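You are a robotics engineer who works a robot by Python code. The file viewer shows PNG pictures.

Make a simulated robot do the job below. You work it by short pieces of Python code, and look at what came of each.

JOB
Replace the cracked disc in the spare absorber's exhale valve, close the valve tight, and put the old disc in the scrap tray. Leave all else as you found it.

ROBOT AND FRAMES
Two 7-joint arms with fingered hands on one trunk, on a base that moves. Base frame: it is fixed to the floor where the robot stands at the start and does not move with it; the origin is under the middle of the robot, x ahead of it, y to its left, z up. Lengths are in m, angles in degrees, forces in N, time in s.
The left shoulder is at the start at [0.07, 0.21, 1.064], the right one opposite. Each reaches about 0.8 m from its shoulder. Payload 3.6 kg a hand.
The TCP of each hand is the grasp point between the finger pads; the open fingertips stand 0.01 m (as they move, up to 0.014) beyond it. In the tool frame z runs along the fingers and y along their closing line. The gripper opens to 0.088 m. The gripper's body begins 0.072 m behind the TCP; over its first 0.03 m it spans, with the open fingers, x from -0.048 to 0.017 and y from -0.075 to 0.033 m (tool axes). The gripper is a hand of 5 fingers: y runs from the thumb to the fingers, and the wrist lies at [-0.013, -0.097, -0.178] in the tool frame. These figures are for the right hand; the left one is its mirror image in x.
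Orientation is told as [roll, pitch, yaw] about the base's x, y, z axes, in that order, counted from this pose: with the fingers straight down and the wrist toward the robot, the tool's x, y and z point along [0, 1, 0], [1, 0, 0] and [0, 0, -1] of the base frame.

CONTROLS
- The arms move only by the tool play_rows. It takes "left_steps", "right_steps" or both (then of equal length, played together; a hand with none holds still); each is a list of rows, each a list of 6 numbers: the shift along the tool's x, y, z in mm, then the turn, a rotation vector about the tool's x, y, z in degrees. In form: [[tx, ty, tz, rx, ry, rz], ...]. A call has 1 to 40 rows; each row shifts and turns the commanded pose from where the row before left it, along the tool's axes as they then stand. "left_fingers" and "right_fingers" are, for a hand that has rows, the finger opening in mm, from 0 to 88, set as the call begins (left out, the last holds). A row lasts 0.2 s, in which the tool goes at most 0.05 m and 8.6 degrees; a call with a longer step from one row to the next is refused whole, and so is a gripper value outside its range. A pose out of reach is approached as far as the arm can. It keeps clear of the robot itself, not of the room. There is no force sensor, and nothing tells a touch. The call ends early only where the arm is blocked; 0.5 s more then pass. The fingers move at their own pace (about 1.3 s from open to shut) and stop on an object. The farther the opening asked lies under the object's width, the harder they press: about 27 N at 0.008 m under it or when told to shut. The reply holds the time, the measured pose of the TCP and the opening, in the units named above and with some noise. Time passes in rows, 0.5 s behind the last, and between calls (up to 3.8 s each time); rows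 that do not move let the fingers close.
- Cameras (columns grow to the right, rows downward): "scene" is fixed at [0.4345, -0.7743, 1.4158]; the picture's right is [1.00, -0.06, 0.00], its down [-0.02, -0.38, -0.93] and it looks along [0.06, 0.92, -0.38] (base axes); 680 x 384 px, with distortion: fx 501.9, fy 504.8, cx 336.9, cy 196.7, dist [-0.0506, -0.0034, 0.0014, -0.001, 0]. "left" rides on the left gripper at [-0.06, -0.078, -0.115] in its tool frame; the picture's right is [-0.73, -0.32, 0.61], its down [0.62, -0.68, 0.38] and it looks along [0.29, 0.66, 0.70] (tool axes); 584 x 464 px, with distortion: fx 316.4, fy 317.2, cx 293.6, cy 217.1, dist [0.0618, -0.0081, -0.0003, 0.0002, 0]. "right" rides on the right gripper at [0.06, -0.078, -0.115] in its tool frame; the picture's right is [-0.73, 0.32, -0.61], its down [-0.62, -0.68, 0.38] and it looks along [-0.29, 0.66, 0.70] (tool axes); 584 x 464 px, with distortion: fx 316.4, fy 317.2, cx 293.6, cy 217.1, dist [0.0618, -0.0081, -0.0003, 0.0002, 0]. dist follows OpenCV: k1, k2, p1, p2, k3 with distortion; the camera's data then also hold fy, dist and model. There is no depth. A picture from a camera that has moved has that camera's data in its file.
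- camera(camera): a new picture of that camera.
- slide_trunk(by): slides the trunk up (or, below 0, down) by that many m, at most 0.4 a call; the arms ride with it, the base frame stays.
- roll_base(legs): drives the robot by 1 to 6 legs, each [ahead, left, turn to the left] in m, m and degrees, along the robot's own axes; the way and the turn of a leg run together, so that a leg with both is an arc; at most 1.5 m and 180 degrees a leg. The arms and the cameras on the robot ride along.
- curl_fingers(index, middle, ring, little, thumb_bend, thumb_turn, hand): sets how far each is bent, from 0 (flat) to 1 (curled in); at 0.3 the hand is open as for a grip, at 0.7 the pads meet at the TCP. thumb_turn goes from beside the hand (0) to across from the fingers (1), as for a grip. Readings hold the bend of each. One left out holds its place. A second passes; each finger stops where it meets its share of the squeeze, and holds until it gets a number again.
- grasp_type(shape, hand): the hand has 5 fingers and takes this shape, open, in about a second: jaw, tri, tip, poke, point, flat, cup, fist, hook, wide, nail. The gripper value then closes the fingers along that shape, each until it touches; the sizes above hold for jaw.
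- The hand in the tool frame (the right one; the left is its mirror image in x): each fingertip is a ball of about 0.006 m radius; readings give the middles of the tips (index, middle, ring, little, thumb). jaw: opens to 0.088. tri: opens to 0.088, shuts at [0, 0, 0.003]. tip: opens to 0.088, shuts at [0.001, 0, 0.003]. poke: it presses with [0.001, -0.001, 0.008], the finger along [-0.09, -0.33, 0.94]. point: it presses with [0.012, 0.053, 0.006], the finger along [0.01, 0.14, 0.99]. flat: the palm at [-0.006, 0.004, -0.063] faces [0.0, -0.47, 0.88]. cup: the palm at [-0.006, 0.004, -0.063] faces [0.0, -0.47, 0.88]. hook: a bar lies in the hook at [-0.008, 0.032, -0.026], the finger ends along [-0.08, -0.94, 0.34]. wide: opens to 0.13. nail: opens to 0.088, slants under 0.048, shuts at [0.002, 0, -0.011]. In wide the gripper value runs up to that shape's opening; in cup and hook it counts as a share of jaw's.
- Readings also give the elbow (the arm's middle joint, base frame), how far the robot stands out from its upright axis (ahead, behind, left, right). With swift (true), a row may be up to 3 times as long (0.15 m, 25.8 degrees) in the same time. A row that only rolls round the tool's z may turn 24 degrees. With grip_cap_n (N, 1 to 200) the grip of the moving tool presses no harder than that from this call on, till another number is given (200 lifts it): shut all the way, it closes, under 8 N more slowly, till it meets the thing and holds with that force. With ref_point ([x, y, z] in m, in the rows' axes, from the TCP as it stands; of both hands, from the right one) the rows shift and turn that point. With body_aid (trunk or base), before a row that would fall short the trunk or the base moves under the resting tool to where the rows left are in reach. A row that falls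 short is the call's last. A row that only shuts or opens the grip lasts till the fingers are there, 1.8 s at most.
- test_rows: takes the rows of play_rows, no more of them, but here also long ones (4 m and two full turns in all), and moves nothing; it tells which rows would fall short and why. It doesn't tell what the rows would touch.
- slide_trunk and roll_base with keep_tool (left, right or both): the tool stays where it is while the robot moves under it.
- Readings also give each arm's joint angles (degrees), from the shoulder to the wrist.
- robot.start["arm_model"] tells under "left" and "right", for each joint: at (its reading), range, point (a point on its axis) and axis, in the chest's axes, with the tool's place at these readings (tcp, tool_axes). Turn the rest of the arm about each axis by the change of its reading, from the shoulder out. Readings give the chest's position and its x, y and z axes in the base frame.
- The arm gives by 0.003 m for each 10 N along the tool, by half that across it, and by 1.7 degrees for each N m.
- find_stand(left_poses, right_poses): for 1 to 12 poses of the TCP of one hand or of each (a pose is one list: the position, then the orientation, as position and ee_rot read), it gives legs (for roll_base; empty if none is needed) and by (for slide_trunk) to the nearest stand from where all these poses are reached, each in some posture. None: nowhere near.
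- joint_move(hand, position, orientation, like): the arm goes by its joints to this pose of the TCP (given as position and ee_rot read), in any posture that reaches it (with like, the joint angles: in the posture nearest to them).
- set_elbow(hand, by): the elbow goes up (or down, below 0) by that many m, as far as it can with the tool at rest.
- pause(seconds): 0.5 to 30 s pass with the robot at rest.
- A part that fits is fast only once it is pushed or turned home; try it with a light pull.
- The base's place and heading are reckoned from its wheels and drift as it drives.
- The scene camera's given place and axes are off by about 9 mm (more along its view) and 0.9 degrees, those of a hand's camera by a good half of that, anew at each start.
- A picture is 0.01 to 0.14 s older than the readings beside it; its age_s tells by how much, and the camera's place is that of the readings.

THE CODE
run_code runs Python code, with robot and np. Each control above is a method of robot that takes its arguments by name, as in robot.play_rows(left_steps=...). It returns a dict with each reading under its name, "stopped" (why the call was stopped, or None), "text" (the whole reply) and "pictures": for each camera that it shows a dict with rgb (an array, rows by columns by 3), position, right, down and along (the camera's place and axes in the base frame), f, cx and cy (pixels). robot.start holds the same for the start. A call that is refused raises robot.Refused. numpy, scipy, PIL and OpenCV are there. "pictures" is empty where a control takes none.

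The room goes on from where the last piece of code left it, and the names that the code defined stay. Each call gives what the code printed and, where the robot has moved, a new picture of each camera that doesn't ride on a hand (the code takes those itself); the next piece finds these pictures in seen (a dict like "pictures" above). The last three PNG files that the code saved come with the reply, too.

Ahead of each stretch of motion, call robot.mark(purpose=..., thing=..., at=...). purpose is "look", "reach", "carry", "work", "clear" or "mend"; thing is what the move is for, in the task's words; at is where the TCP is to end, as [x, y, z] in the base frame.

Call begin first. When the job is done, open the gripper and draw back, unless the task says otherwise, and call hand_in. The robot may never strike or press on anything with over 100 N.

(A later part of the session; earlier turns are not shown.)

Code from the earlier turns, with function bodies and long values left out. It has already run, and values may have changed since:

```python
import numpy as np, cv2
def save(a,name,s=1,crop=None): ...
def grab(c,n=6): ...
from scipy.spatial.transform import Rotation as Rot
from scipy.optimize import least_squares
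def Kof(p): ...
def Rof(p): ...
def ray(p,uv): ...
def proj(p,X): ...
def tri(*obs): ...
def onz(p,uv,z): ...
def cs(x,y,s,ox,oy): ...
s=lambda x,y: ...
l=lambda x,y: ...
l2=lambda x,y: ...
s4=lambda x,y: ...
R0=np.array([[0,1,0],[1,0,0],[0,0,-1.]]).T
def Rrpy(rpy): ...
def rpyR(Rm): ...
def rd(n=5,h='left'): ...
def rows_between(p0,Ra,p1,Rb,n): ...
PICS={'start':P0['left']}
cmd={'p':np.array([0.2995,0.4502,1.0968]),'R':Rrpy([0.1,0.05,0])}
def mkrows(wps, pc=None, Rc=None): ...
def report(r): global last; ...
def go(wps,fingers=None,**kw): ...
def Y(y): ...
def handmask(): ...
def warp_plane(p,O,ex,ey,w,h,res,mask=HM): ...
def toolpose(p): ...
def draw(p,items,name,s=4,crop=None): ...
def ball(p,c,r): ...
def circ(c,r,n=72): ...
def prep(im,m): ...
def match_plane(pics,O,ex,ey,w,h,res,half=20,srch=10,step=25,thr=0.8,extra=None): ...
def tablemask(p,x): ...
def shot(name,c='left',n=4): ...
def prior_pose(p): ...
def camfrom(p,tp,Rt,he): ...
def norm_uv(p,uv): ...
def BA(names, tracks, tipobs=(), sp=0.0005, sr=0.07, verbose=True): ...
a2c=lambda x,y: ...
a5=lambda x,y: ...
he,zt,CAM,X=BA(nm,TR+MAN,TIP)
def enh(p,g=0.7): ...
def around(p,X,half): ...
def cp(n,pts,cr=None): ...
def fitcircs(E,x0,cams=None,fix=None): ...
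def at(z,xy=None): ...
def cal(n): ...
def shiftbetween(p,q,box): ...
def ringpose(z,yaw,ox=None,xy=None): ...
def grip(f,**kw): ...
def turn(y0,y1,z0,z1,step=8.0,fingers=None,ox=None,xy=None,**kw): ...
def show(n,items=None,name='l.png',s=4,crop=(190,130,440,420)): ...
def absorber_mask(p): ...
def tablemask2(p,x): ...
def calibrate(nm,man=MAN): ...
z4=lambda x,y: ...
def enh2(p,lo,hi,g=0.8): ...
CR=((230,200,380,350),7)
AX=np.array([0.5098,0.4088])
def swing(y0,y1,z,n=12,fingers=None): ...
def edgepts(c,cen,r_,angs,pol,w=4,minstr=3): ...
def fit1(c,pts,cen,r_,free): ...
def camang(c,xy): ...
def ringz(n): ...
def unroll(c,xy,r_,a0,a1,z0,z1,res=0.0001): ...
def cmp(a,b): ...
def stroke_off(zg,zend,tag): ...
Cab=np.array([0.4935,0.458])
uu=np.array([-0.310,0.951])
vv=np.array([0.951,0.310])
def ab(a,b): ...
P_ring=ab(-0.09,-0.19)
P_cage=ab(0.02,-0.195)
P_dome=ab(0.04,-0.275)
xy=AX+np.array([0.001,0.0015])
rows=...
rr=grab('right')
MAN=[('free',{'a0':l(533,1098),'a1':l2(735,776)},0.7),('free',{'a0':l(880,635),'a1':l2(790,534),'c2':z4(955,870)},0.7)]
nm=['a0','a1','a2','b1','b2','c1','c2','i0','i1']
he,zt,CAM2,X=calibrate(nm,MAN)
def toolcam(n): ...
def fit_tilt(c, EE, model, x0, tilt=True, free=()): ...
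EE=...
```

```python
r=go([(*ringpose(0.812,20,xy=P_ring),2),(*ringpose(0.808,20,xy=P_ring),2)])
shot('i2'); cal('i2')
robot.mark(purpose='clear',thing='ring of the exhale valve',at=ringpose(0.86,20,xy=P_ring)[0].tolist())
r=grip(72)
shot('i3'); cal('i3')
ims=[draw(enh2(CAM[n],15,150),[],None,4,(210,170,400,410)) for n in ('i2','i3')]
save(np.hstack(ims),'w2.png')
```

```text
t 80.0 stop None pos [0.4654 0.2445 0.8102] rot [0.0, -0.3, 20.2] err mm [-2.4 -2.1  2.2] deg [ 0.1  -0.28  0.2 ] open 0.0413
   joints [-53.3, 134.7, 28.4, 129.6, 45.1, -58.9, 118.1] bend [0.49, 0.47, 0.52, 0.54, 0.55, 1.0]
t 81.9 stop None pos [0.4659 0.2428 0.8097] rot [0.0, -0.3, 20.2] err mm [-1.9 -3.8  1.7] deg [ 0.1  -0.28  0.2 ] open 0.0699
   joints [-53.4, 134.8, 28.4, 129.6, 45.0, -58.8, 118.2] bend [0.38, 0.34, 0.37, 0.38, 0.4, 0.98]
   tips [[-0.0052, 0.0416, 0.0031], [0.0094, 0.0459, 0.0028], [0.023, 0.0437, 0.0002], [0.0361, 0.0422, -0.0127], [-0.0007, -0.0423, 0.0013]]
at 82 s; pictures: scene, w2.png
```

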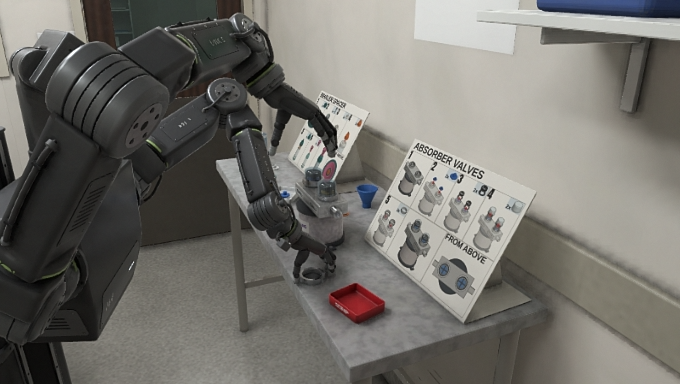

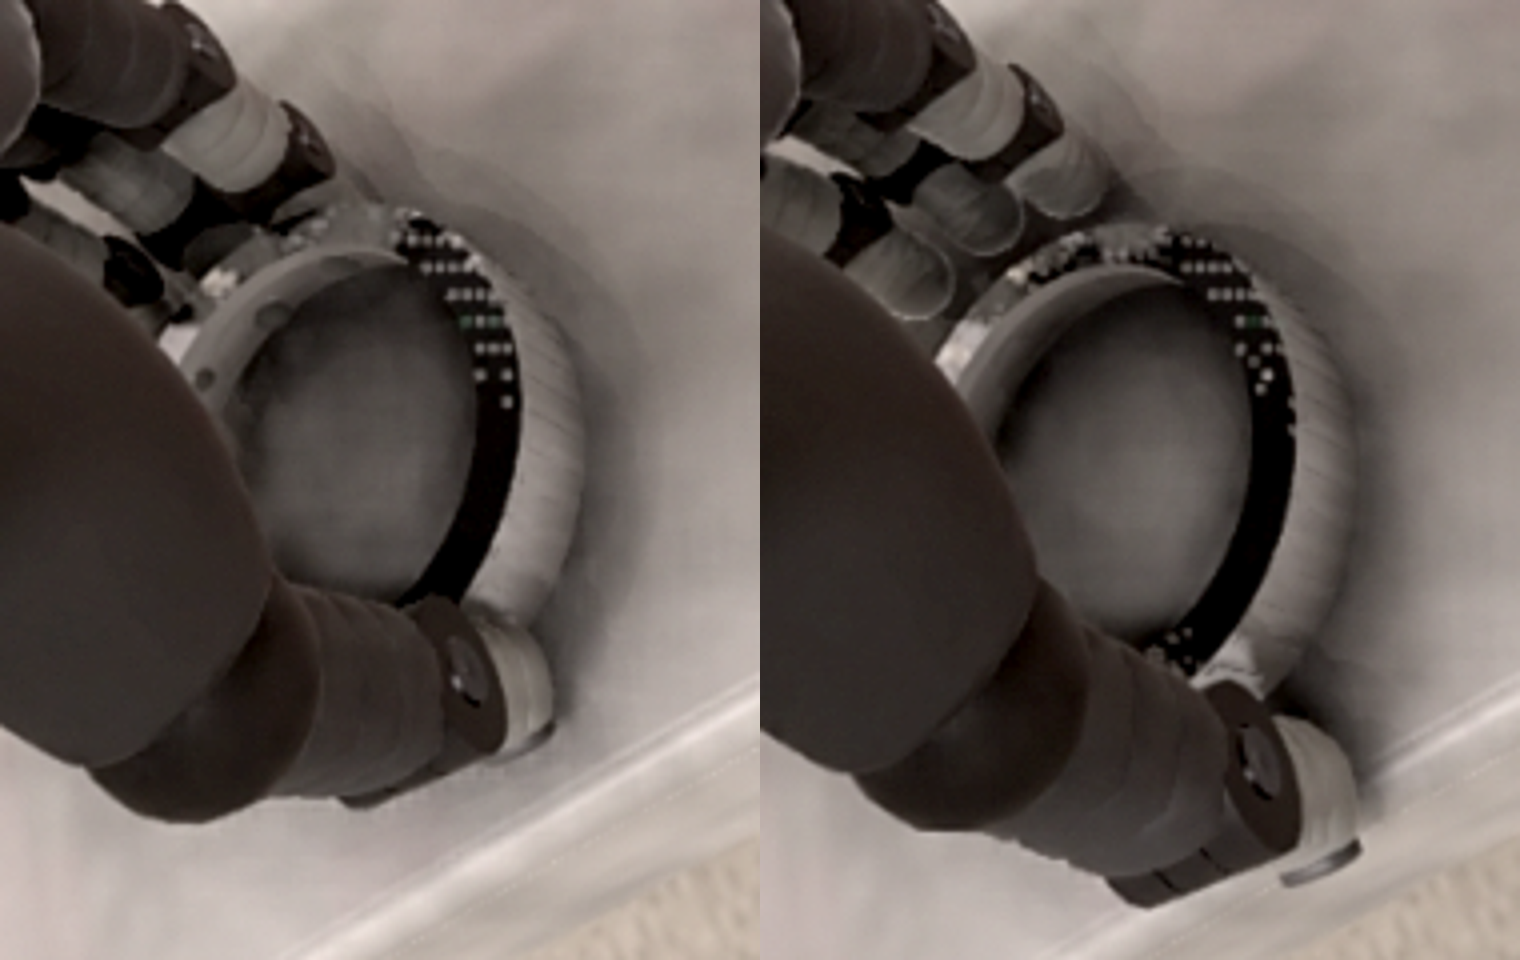

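```python
cmd['p']=cmd['p']+np.array([-0.0018,-0.002,0])
AX=np.array([0.5093,0.4087])
RINGAT=cmd['p'].copy()
robot.mark(purpose='reach',thing='dome of the exhale valve',at=at(0.966).tolist())
r=go([(cmd['p']+[0,0,0.035],Y(20),2),([0.472,0.27,0.93],Y(15),3),([0.487,0.33,1.005],Y(10),3),(at(1.015),Y(5),3)])
r=robot.grasp_type(shape='tri',hand='left'); report(r)
shot('j0'); show('j0')
save(grab('scene')['rgb'],'s.png',8,(270,135,390,300))
```

```text
t 84.8 stop None pos [0.5084 0.4096 1.0161] rot [-0.2, 0.2, 4.9] err mm [-0.9  0.9  1.1] deg [-0.22  0.18 -0.1 ] open 0.068
   joints [-13.5, 112.7, 20.7, 103.7, 95.1, -57.5, 30.7] bend [0.38, 0.38, 0.37, 0.38, 0.4, 0.98]
t 85.7 stop None pos [0.5085 0.4096 1.0162] rot [-0.2, 0.2, 5.0] err mm [-0.8  0.9  1.2] deg [-0.22  0.18  0.  ] open 0.0814
   joints [-13.5, 112.8, 20.6, 103.8, 94.9, -57.5, 30.8] bend [0.32, 0.31, 0.92, 0.93, 0.35, 0.99]
j0 tool [0.5086 0.4095 1.0164] [-0.08  0.25  5.  ]
at 88 s; pictures: scene, l.png, s.png
```

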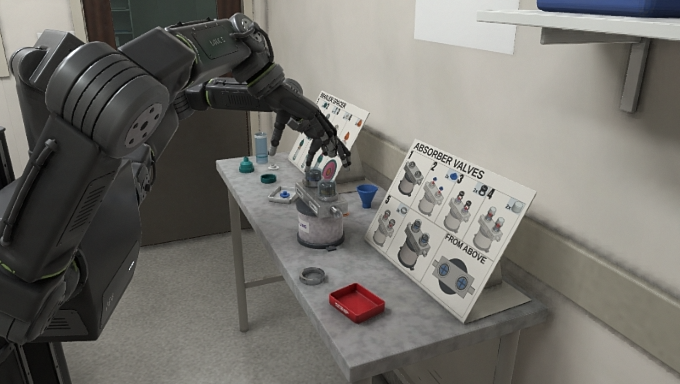

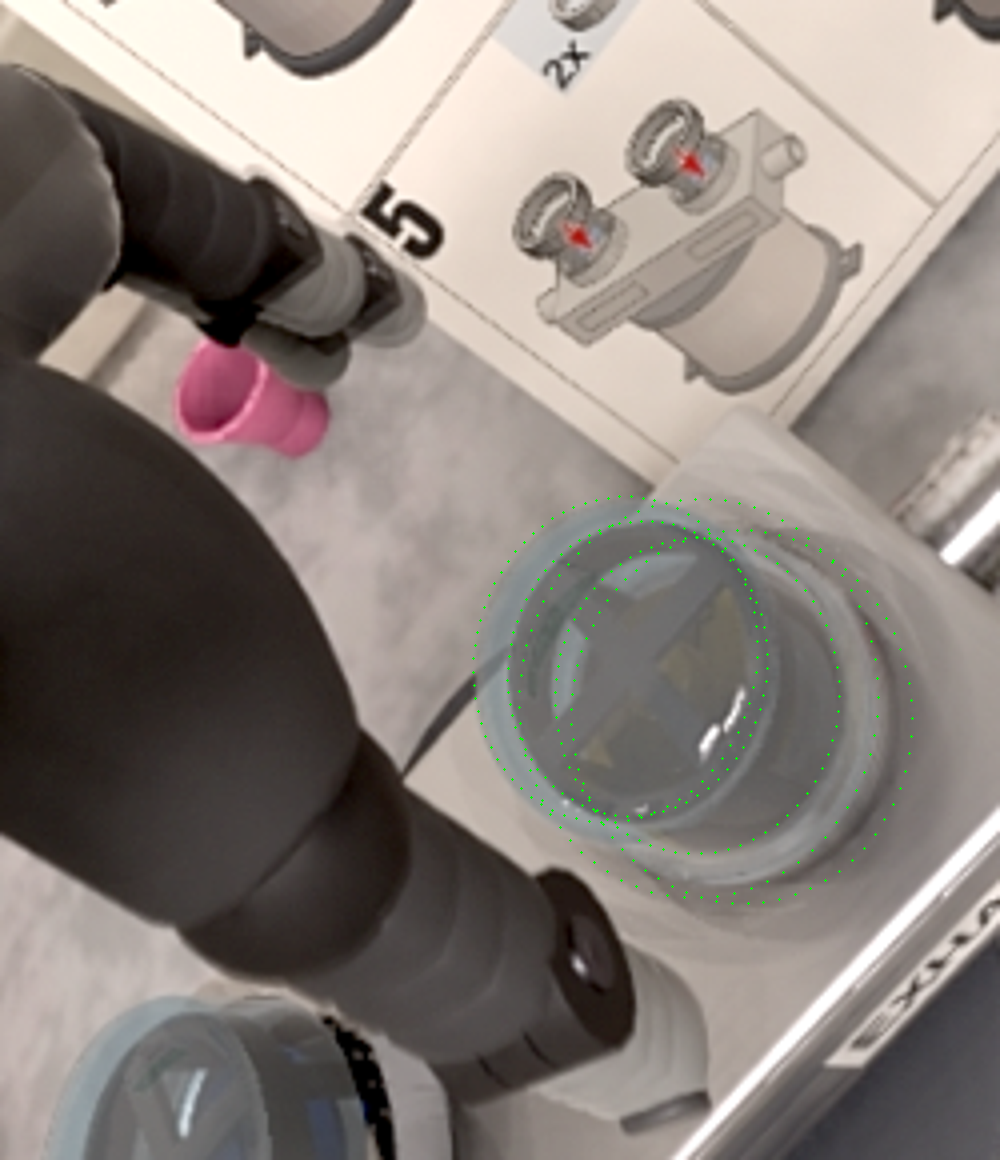

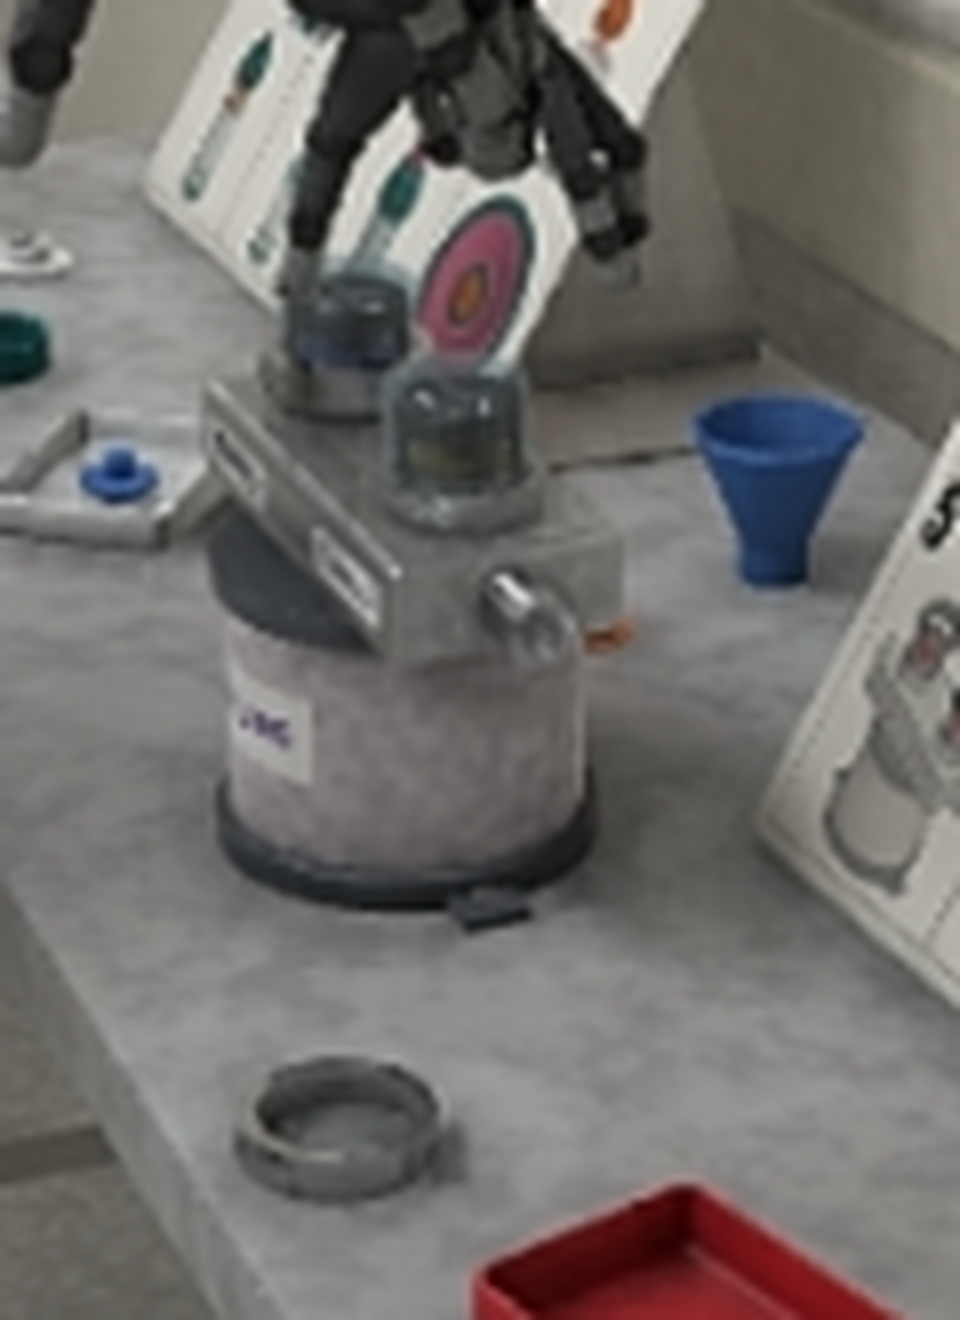

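```python
AX=np.array([0.5097,0.4087])
r=go([(at(0.975,AX+[0.0008,-0.0008]),Y(5),3),(at(0.9645,AX+[0.0008,-0.0008]),Y(5),2)],fingers=64)
print(r['left_fingertips'])
shot('j1'); show('j1',name='l2.png')
r=grip(0,grip_cap_n=10)
shot('j2'); show('j2')
```

```text
t 91.2 stop None pos [0.5099 0.4075 0.9656] rot [-0.2, 0.2, 5.0] err mm [-0.6 -0.4  1.1] deg [-0.22  0.18  0.  ] open 0.0633
   joints [-17.1, 110.5, 17.5, 107.0, 88.2, -51.8, 35.2] bend [0.41, 0.4, 0.95, 0.96, 0.41, 0.99]
[[-0.0071, 0.0379, 0.0031], [0.0076, 0.0381, 0.0029], [0.0202, -0.0062, -0.0469], [0.0293, -0.0074, -0.0519], [-0.0002, -0.0374, 0.002]]
j1 tool [0.5094 0.4075 0.9655] [-0.08  0.27  4.98]
t 92.7 stop None pos [0.5101 0.4074 0.9656] rot [-0.2, 0.2, 5.0] err mm [-0.4 -0.5  1.1] deg [-0.22  0.18  0.  ] open 0.0396
   joints [-17.2, 110.6, 17.6, 107.0, 88.2, -51.8, 35.3] bend [0.53, 0.53, 0.97, 0.97, 0.51, 1.0]
   tips [[-0.0067, 0.0241, 0.0027], [0.0062, 0.0253, 0.0032], [0.021, -0.0063, -0.049], [0.0314, -0.0072, -0.0533], [0.0, -0.0277, 0.0022]]
j2 tool [0.5095 0.4073 0.9655] [-0.08  0.28  4.99]
at 93 s; pictures: scene, l2.png, l.png
```

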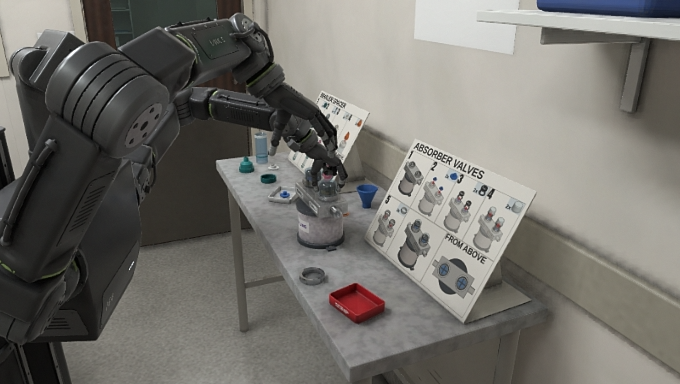

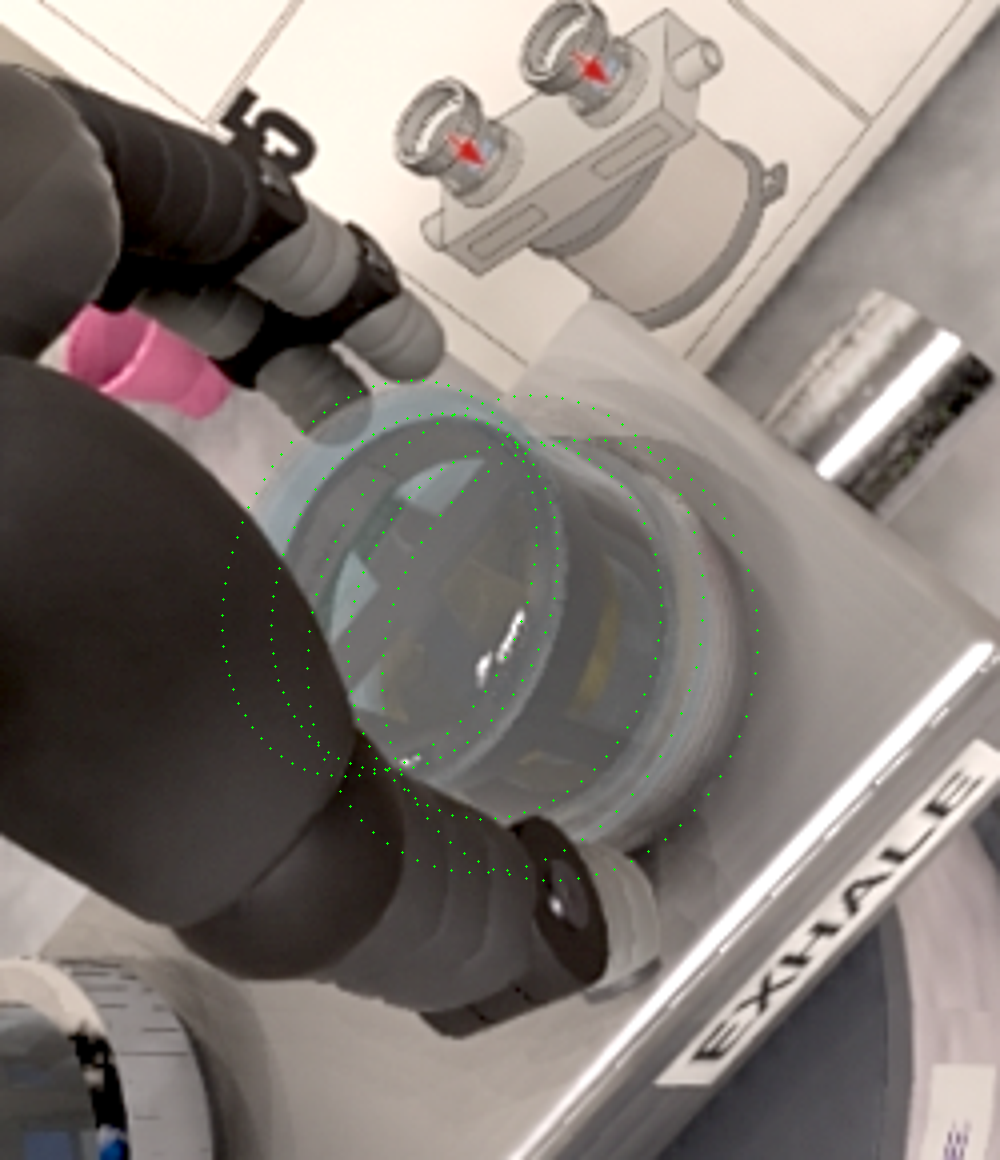

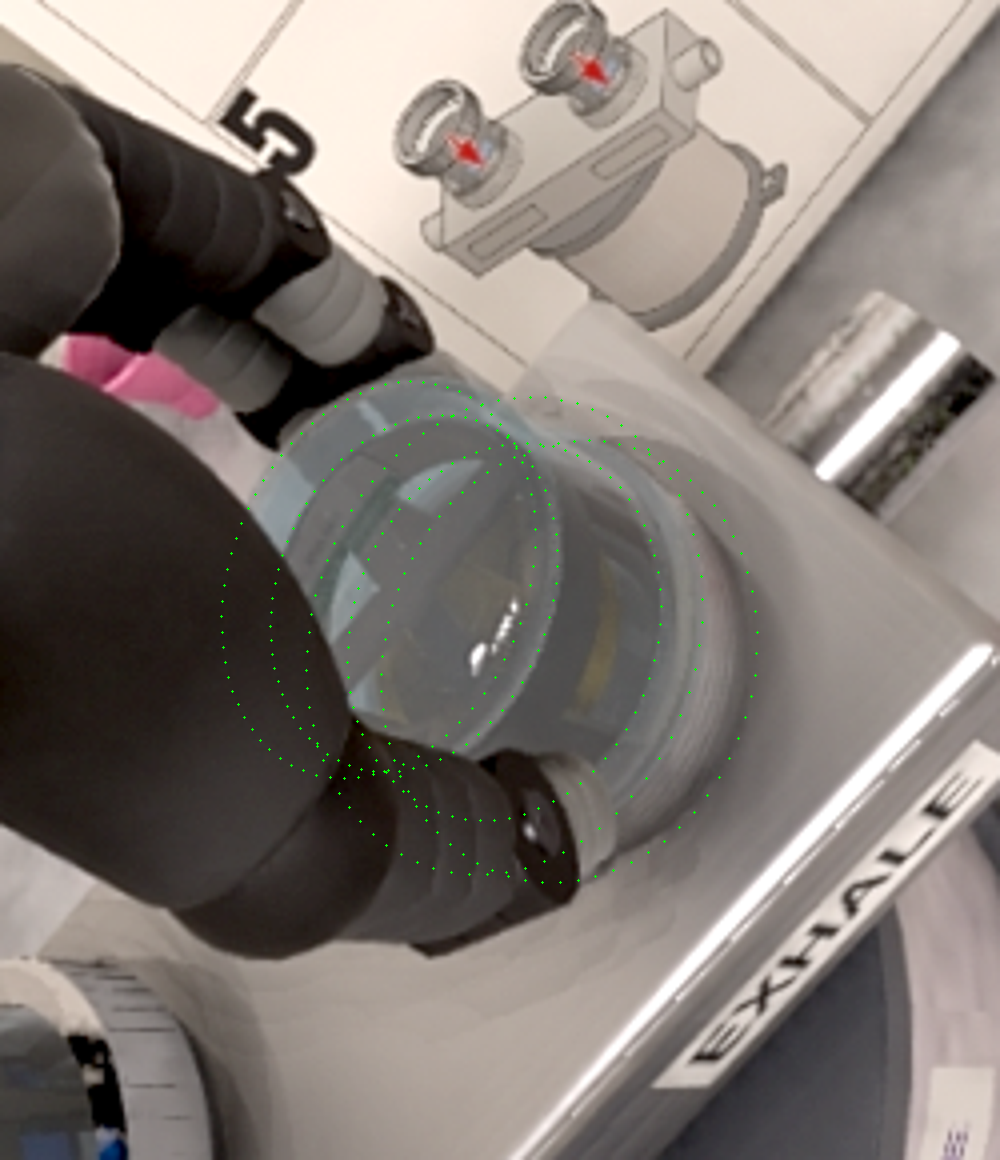

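```python
robot.mark(purpose='carry',thing='dome of the exhale valve',at=[*P_dome.tolist(),0.822])
DOME_SEAT=(cmd['p'].copy(),CAM['j2']['tool'][0].copy())
p=cmd['p'].copy()
r=go([(p+[0,0,0.008],Y(5),2),(p+[0,0,0.032],Y(5),4),(p+[0,0,0.05],Y(5),2)])
shot('j3'); show('j3',items=[])
save(grab('scene')['rgb'],'s.png',10,(280,135,380,230))
```

```text
t 94.9 stop None pos [0.5112 0.4069 1.0136] rot [-0.2, 0.2, 5.0] err mm [ 0.7 -1.  -0.9] deg [-0.22  0.18  0.  ] open 0.0384
   joints [-14.4, 113.5, 20.8, 103.7, 95.0, -56.6, 31.3] bend [0.53, 0.53, 1.0, 1.0, 0.54, 1.0]
j3 tool [0.5112 0.4066 1.0133] [-0.09  0.23  4.98]
at 95 s; pictures: scene, l.png, s.png
```

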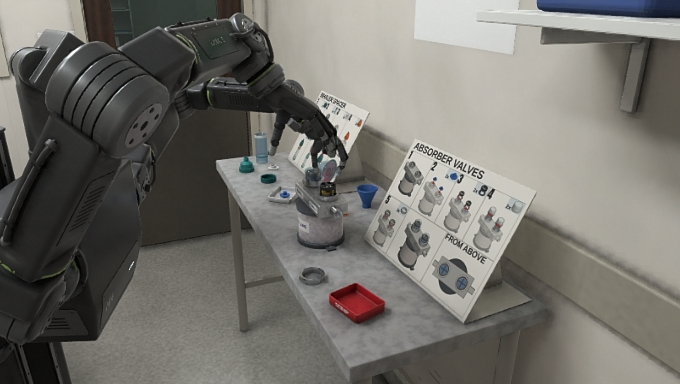

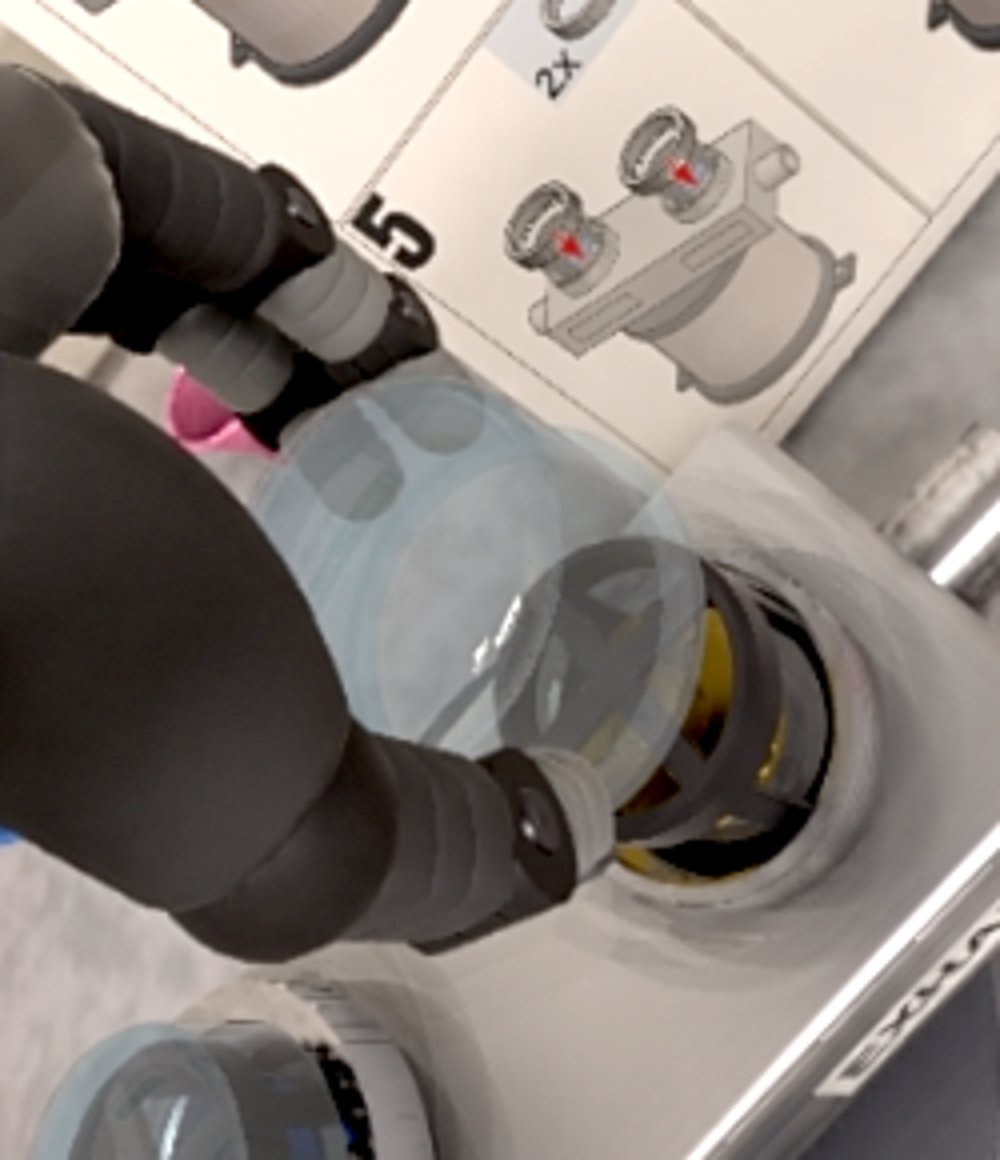

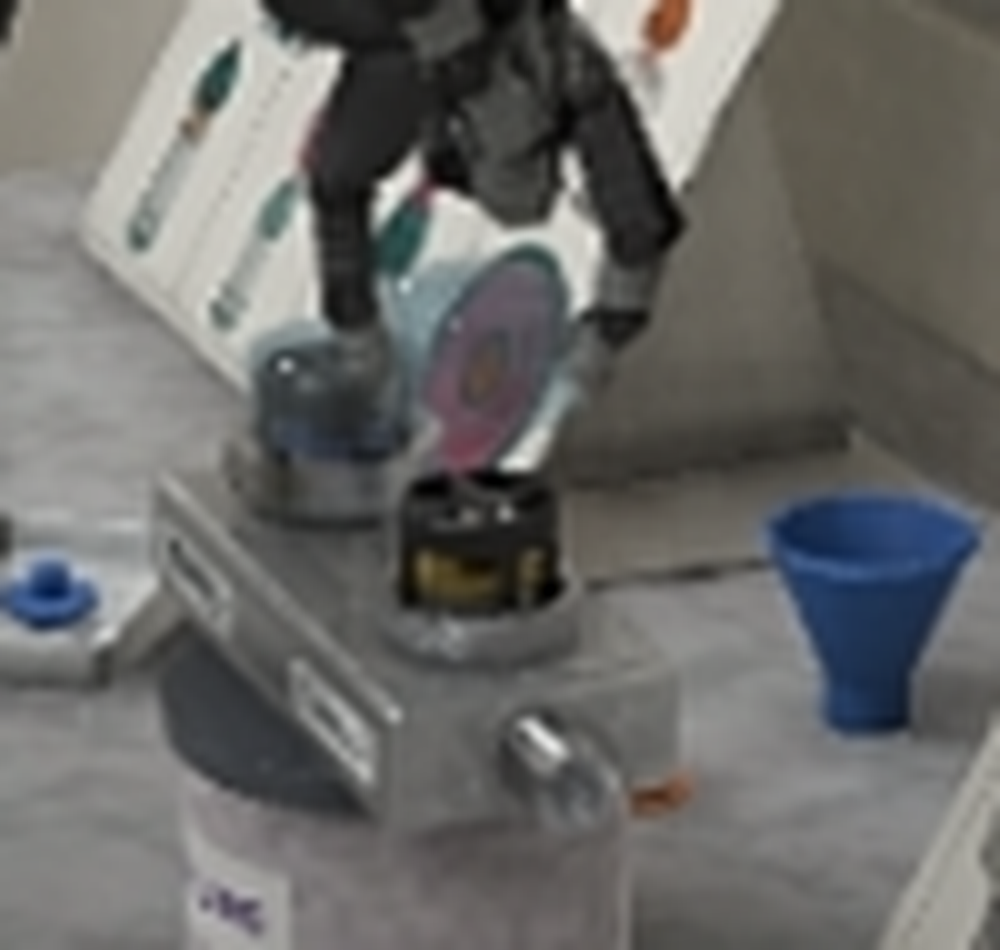

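```python
rows,_,_=mkrows([([0.55,0.33,1.0],Y(8),3),([0.60,0.24,0.93],Y(10),3),([*P_dome,0.87],Y(10),2),([*P_dome,0.835],Y(10),2),([*P_dome,0.818],Y(10),2)])
print(robot.test_rows(left_steps=rows)['text'])
r=go([([0.55,0.33,1.0],Y(8),3),([0.60,0.24,0.93],Y(10),3),([*P_dome,0.87],Y(10),2),([*P_dome,0.836],Y(10),2)])
shot('j4'); cal('j4'); print(r['left_fingertips'])
CR2=((240,210,390,360),7)
draw(enh2(CAM['j3'],40,160,1),[],'l2.png',CR2[1],CR2[0])
draw(enh2(CAM['j4'],30,150,1),[],'l.png',CR2[1],CR2[0])
save(PICS['j4']['rgb'],'l3.png',1.5)
```

```text
every row is in reach
left fingertips at the last pose, as now bent (base frame): [[0.642, 0.205, 0.816], [0.64, 0.22, 0.816], [0.609, 0.229, 0.874], [0.607, 0.238, 0.878], [0.59, 0.204, 0.817]]
t 97.4 stop None pos [0.6186 0.2073 0.8358] rot [-0.3, 0.1, 9.9] err mm [ 1.8 -1.6 -0.2] deg [-0.31  0.05 -0.1 ] open 0.0383
   joints [-64.5, 146.4, 42.5, 94.2, 67.0, -44.1, 84.7] bend [0.53, 0.53, 1.0, 1.0, 0.52, 1.0]
[[-0.0065, 0.0252, 0.004], [0.0066, 0.024, 0.003], [0.0211, -0.0041, -0.0551], [0.0306, -0.0056, -0.0589], [-0.0015, -0.0284, 0.0029]]
at 97 s; pictures: scene, l2.png, l.png, l3.png
```

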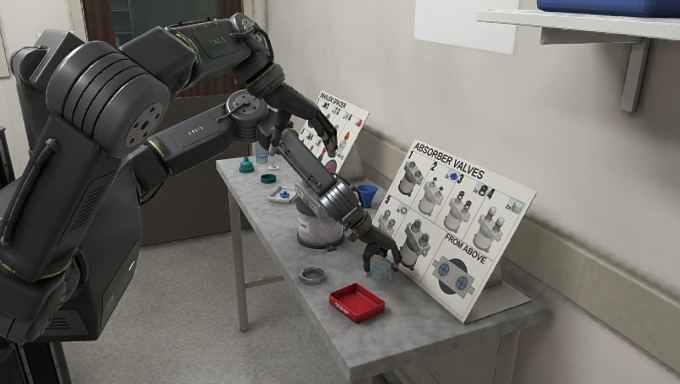

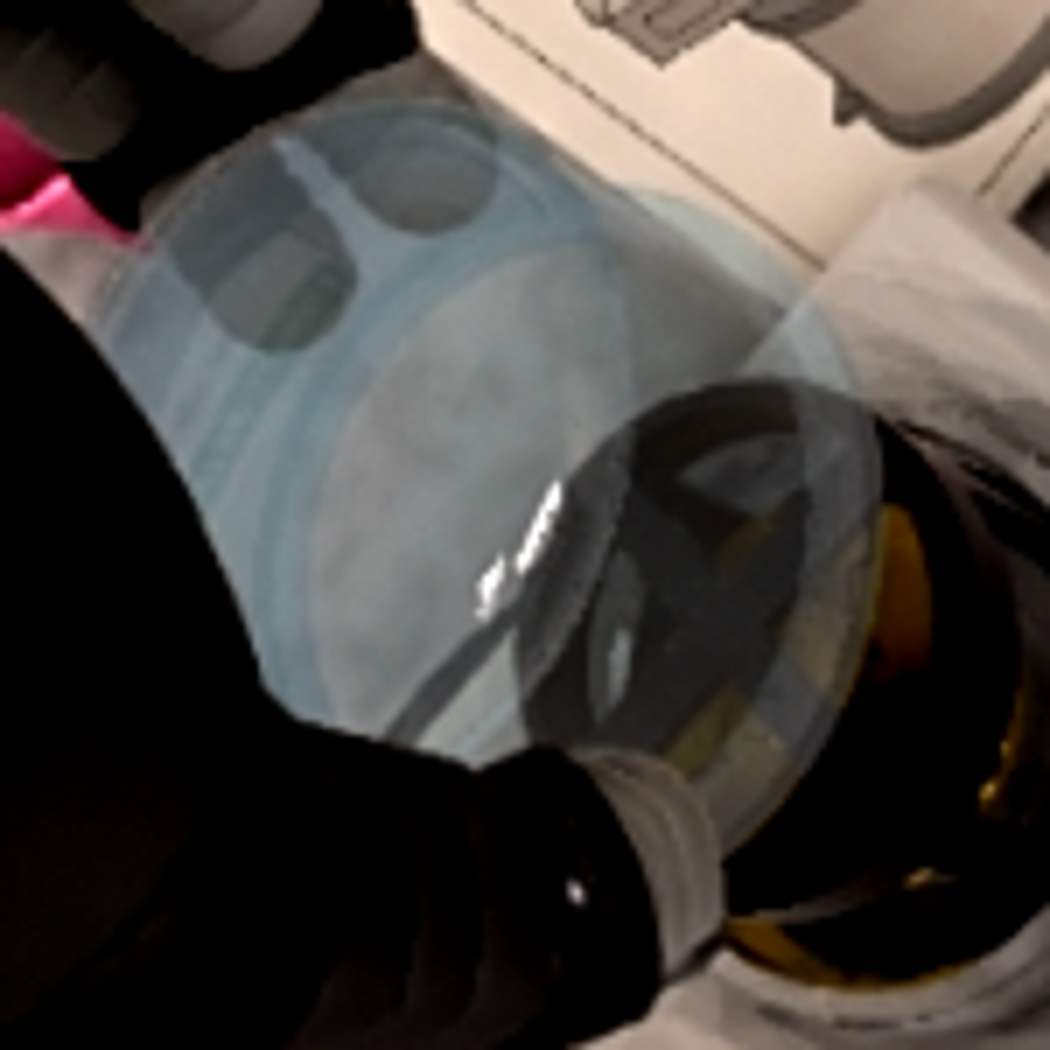

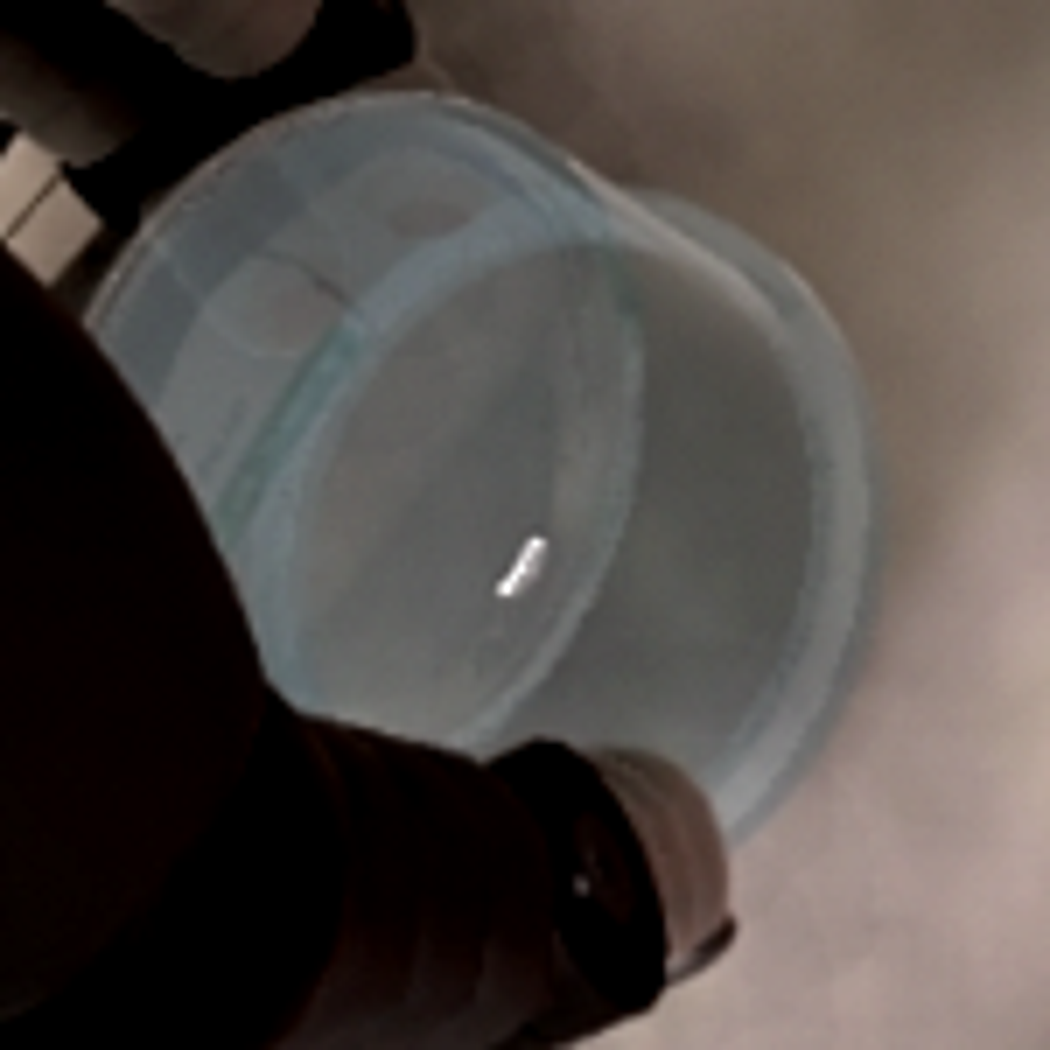

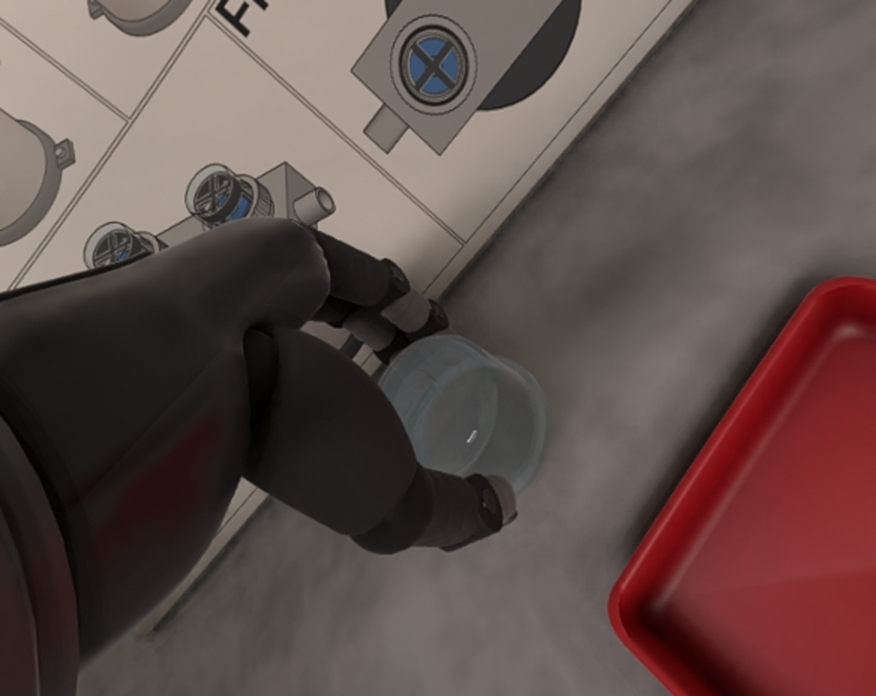

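```python
EE={'top':cp('j4',[(90,320),(170,200),(290,115),(420,92),(500,112)],CR2),
    'fo':cp('j4',[(640,188),(720,212),(800,280),(860,370),(885,500),(870,630),(820,745),(745,845)],CR2),
    'fi':cp('j4',[(320,690),(305,580),(335,440),(400,340),(500,265),(600,242),(700,270),(770,335),(810,450),(805,600),(760,710)],CR2)}
x=fit_tilt(toolcam('j4'),EE,{'top':(0,0.0223),'fo':(-0.032,0.025),'fi':(-0.032,0.021)},[0,0,0.012],tilt=False,free=[('fo',0),('fo',1),('fi',0),('fi',1)])
x=fit_tilt(toolcam('j4'),EE,{'top':(0,0.0223),'fo':(-0.032,0.025),'fi':(-0.032,0.021)},[0,0,0.012],tilt=True,free=[('fo',0),('fo',1),('fi',0),('fi',1)])
# boss (neck) circles from j3 and j1
CR3=((300,230,430,380),7)
draw(enh2(CAM['j3'],0,170,0.8),[],'l2.png',CR3[1],CR3[0])
```

```text
centre [-0.0045 -0.0027  0.0173] tilt [-0.  0.] free [-0.026   0.025  -0.0256  0.0207] rms 0.13
centre [-0.0047 -0.0027  0.0176] tilt [-0.3  0.3] free [-0.0259  0.025  -0.0254  0.0207] rms 0.13
at 97 s; pictures: l2.png
```

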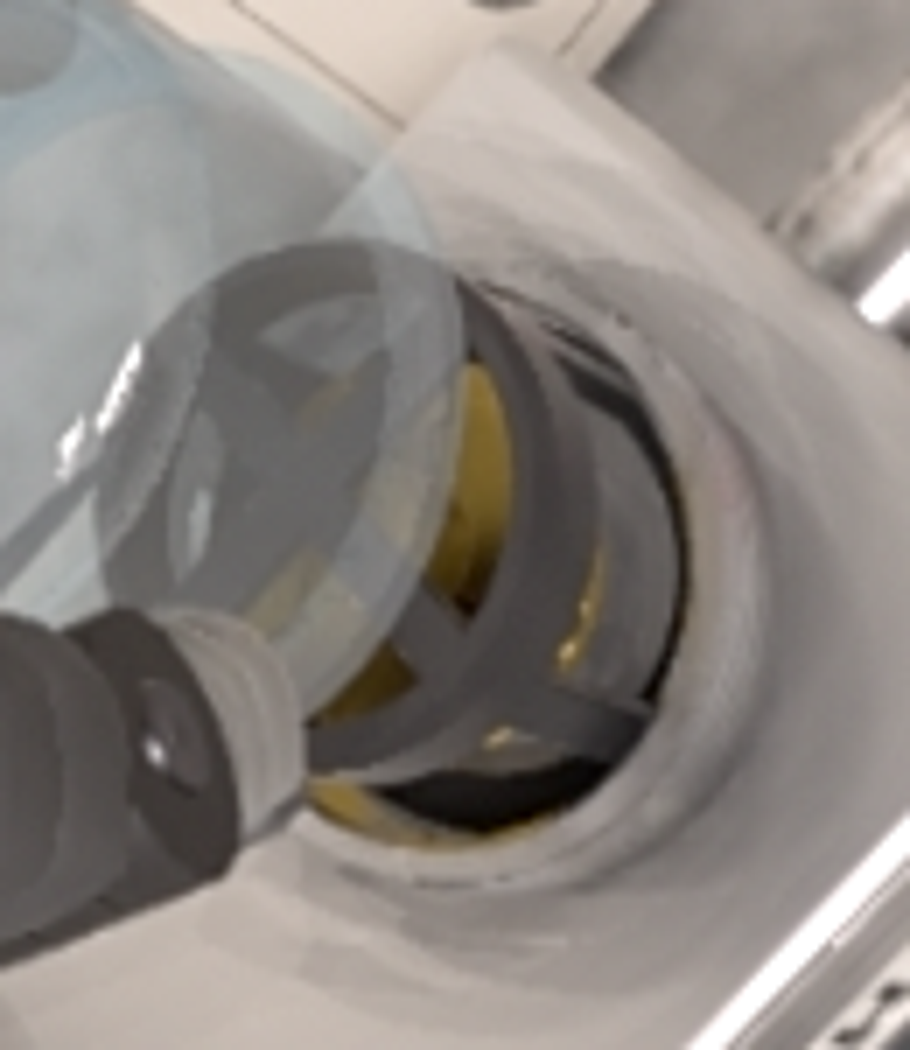

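```python
r=go([([*P_dome,0.818],Y(10),2),([*P_dome,0.8125],Y(10),2)])
shot('j5'); cal('j5')
robot.mark(purpose='clear',thing='dome of the exhale valve',at=[*P_dome.tolist(),0.86])
r=grip(64)
shot('j6'); cal('j6')
ims=[draw(enh2(CAM[n],25,140),[],None,4,(210,170,400,410)) for n in ('j5','j6')]
save(np.hstack(ims),'w2.png')
```

```text
t 98.4 stop None pos [0.6174 0.2087 0.8205] rot [-0.4, 0.0, 9.9] err mm [ 0.6 -0.2  8. ] deg [-0.39 -0.07 -0.1 ] open 0.038
   joints [-66.4, 146.5, 42.1, 94.0, 64.4, -43.3, 86.8] bend [0.53, 0.53, 1.0, 1.0, 0.52, 1.0]
t 100.0 stop None pos [0.6173 0.2086 0.8205] rot [-0.4, 0.0, 9.9] err mm [ 0.5 -0.3  8. ] deg [-0.39 -0.07 -0.1 ] open 0.0656
   joints [-66.4, 146.5, 42.1, 94.0, 64.4, -43.2, 86.8] bend [0.41, 0.41, 0.96, 0.97, 0.4, 0.99]
   tips [[-0.0077, 0.0381, 0.004], [0.0066, 0.0383, 0.0017], [0.0206, -0.0066, -0.0485], [0.031, -0.0064, -0.0522], [0.0, -0.0397, 0.0032]]
at 100 s; pictures: scene, w2.png
```

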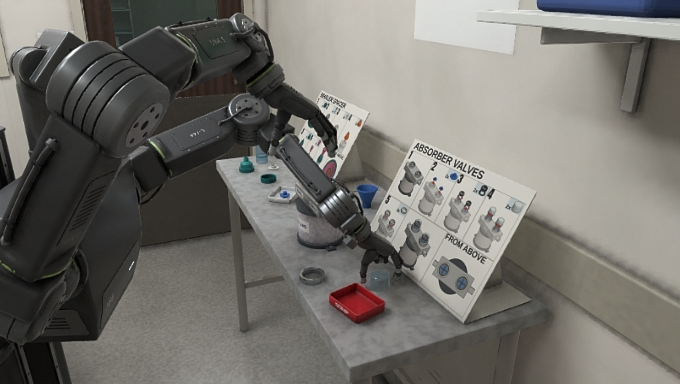

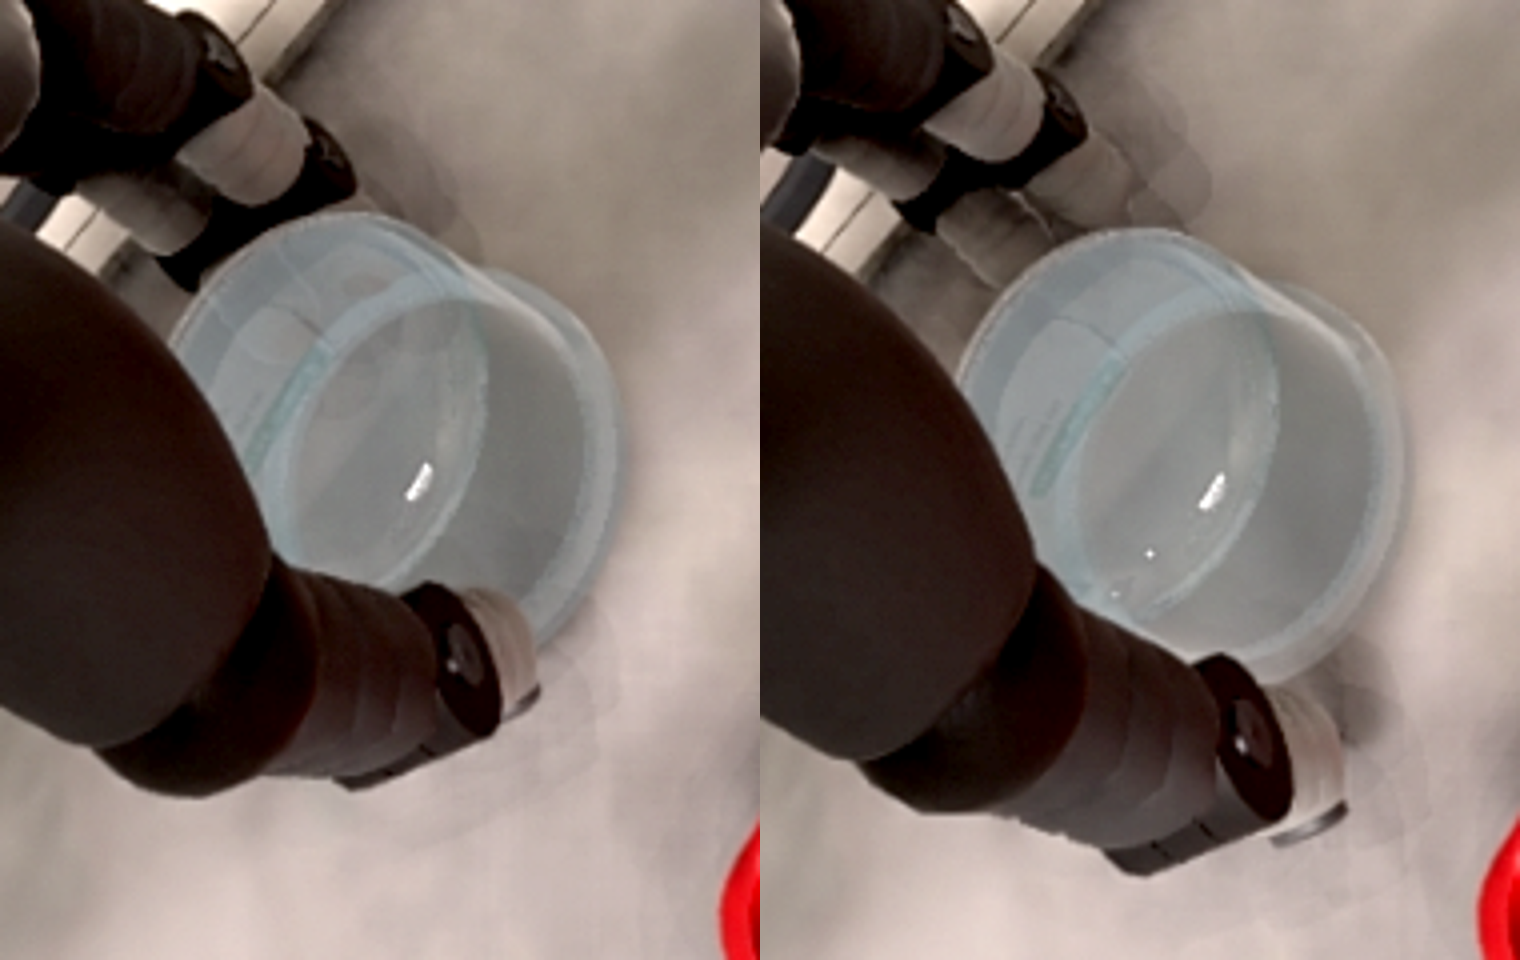

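```python
print(last['text'])
AM=robot.start['arm_model']['left']
def FK(q):
    Rr=np.eye(3); t=np.zeros(3); pts=[]
    for i in range(7):
        a=np.array(AM['axis'][i]);a=a/np.linalg.norm(a); p=np.array(AM['point'][i]); pts.append(Rr@p+t)
        Ri=Rot.from_rotvec(a*np.radians(q[i]-AM['at'][i])).as_matrix()
        t=Rr@(p-Ri@p)+t; Rr=Rr@Ri
    return Rr@np.array(AM['tcp'])+t, Rr@np.array(AM['tool_axes']).T, np.array(pts)
ch=np.array(last['chest position']); ca=np.array(last['chest axes']).T
p_,R_,pts=FK(last['left_joint angles']); print(ch+ca@p_,rpyR(ca@R_),ch+ca@pts[3])
lo,hi=np.array(AM['range']).T
def IK(p,Rm_,q0,ez=None,dz=0):
    def res(q):
        a,b,pts=FK(q); o=[(ch+[0,0,dz]+ca@a-p)*1000,np.degrees(Rot.from_matrix(ca@b@Rm_.T).as_rotvec())*3,(q-q0)*0.002]
        if ez is not None: o.append([(ch[2]+dz+pts[3][2]-ez)*300])
        return np.concatenate(o)
    s_=least_squares(res,q0); return s_.x.round(0),(ch+[0,0,dz]+ca@FK(s_.x)[2][3]).round(3),round(float(np.linalg.norm(s_.fun[:6])),1)
q=np.array(last['left_joint angles'])
for ez in (1.2,1.15,1.1,1.05,1.0):
    s_=IK(np.array([*P_dome,0.812]),Y(10),q,ez); q=s_[0]; print(ez,s_)
```

```text
clock: 100.0
left_position: [0.6173, 0.2086, 0.8205]
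left_ee_rot: [-0.4, 0.0, 9.9]
left_opening: 0.0656
left_shape: tri
left_bend: [0.41, 0.41, 0.96, 0.97, 0.4, 0.99]
left_fingertips: [[-0.0077, 0.0381, 0.004], [0.0066, 0.0383, 0.0017], [0.0206, -0.0066, -0.0485], [0.031, -0.0064, -0.0522], [0.0, -0.0397, 0.0032]]
left_joint angles: [-66.4, 146.5, 42.1, 94.0, 64.4, -43.2, 86.8]
left_elbow: [0.3216, 0.3645, 1.1506]
right_position: [0.4445, 0.0485, 1.1724]
right_ee_rot: [-0.1, 0.2, -0.2]
right_opening: 0.0873
right_shape: jaw
right_bend: [0.3, 0.3, 0.3, 0.3, 0.3, 0.97]
right_fingertips: [[0.0044, 0.0488, 0.0019], [-0.0091, 0.0501, 0.0023], [-0.0231, 0.0505, 0.0005], [-0.0355, 0.0481, -0.0158], [0.0001, -0.0506, 0.001]]
right_joint angles: [147.3, 10.5, -103.7, 89.6, 110.2, -80.8, 75.1]
right_elbow: [0.2434, -0.238, 1.3184]
left joints allow a turn about the tool's z of: [30.0, 0.0]
trunk travel left (down, up): [-0.6, 0.34]
robot x, y, heading: [-0.0014, 0.0035, -0.2]
stands out: [0.676, 0.267, 0.443, 0.301]
chest position: [0.0036, 0.0012, 1.0663]
chest axes: [[1.0, 0.0, -0.0029], [0.0, 1.0, -0.0008], [0.0029, 0.0008, 1.0]]
[0.61595687 0.2075688  0.82236698] [-0.26225091 -0.10395101  9.82575041] [0.32536761 0.36282244 1.15303954]
1.2 (array([-58., 162.,  20.,  93.,  69., -26., 100.]), array([0.337, 0.297, 1.199]), 0.0)
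1.15 (array([-67., 147.,  41.,  93.,  63., -42.,  88.]), array([0.329, 0.36 , 1.149]), 0.0)
1.1 (array([-79., 140.,  61.,  93.,  58., -54.,  80.]), array([0.32 , 0.39 , 1.099]), 0.0)
1.05 (array([-93., 136.,  81.,  93.,  51., -63.,  72.]), array([0.312, 0.403, 1.049]), 0.0)
1.0 (array([-108.,  136.,  101.,   93.,   45.,  -71.,   64.]), array([0.303, 0.402, 0.999]), 0.0)
at 100 s; pictures: none, as the robot has not moved
```

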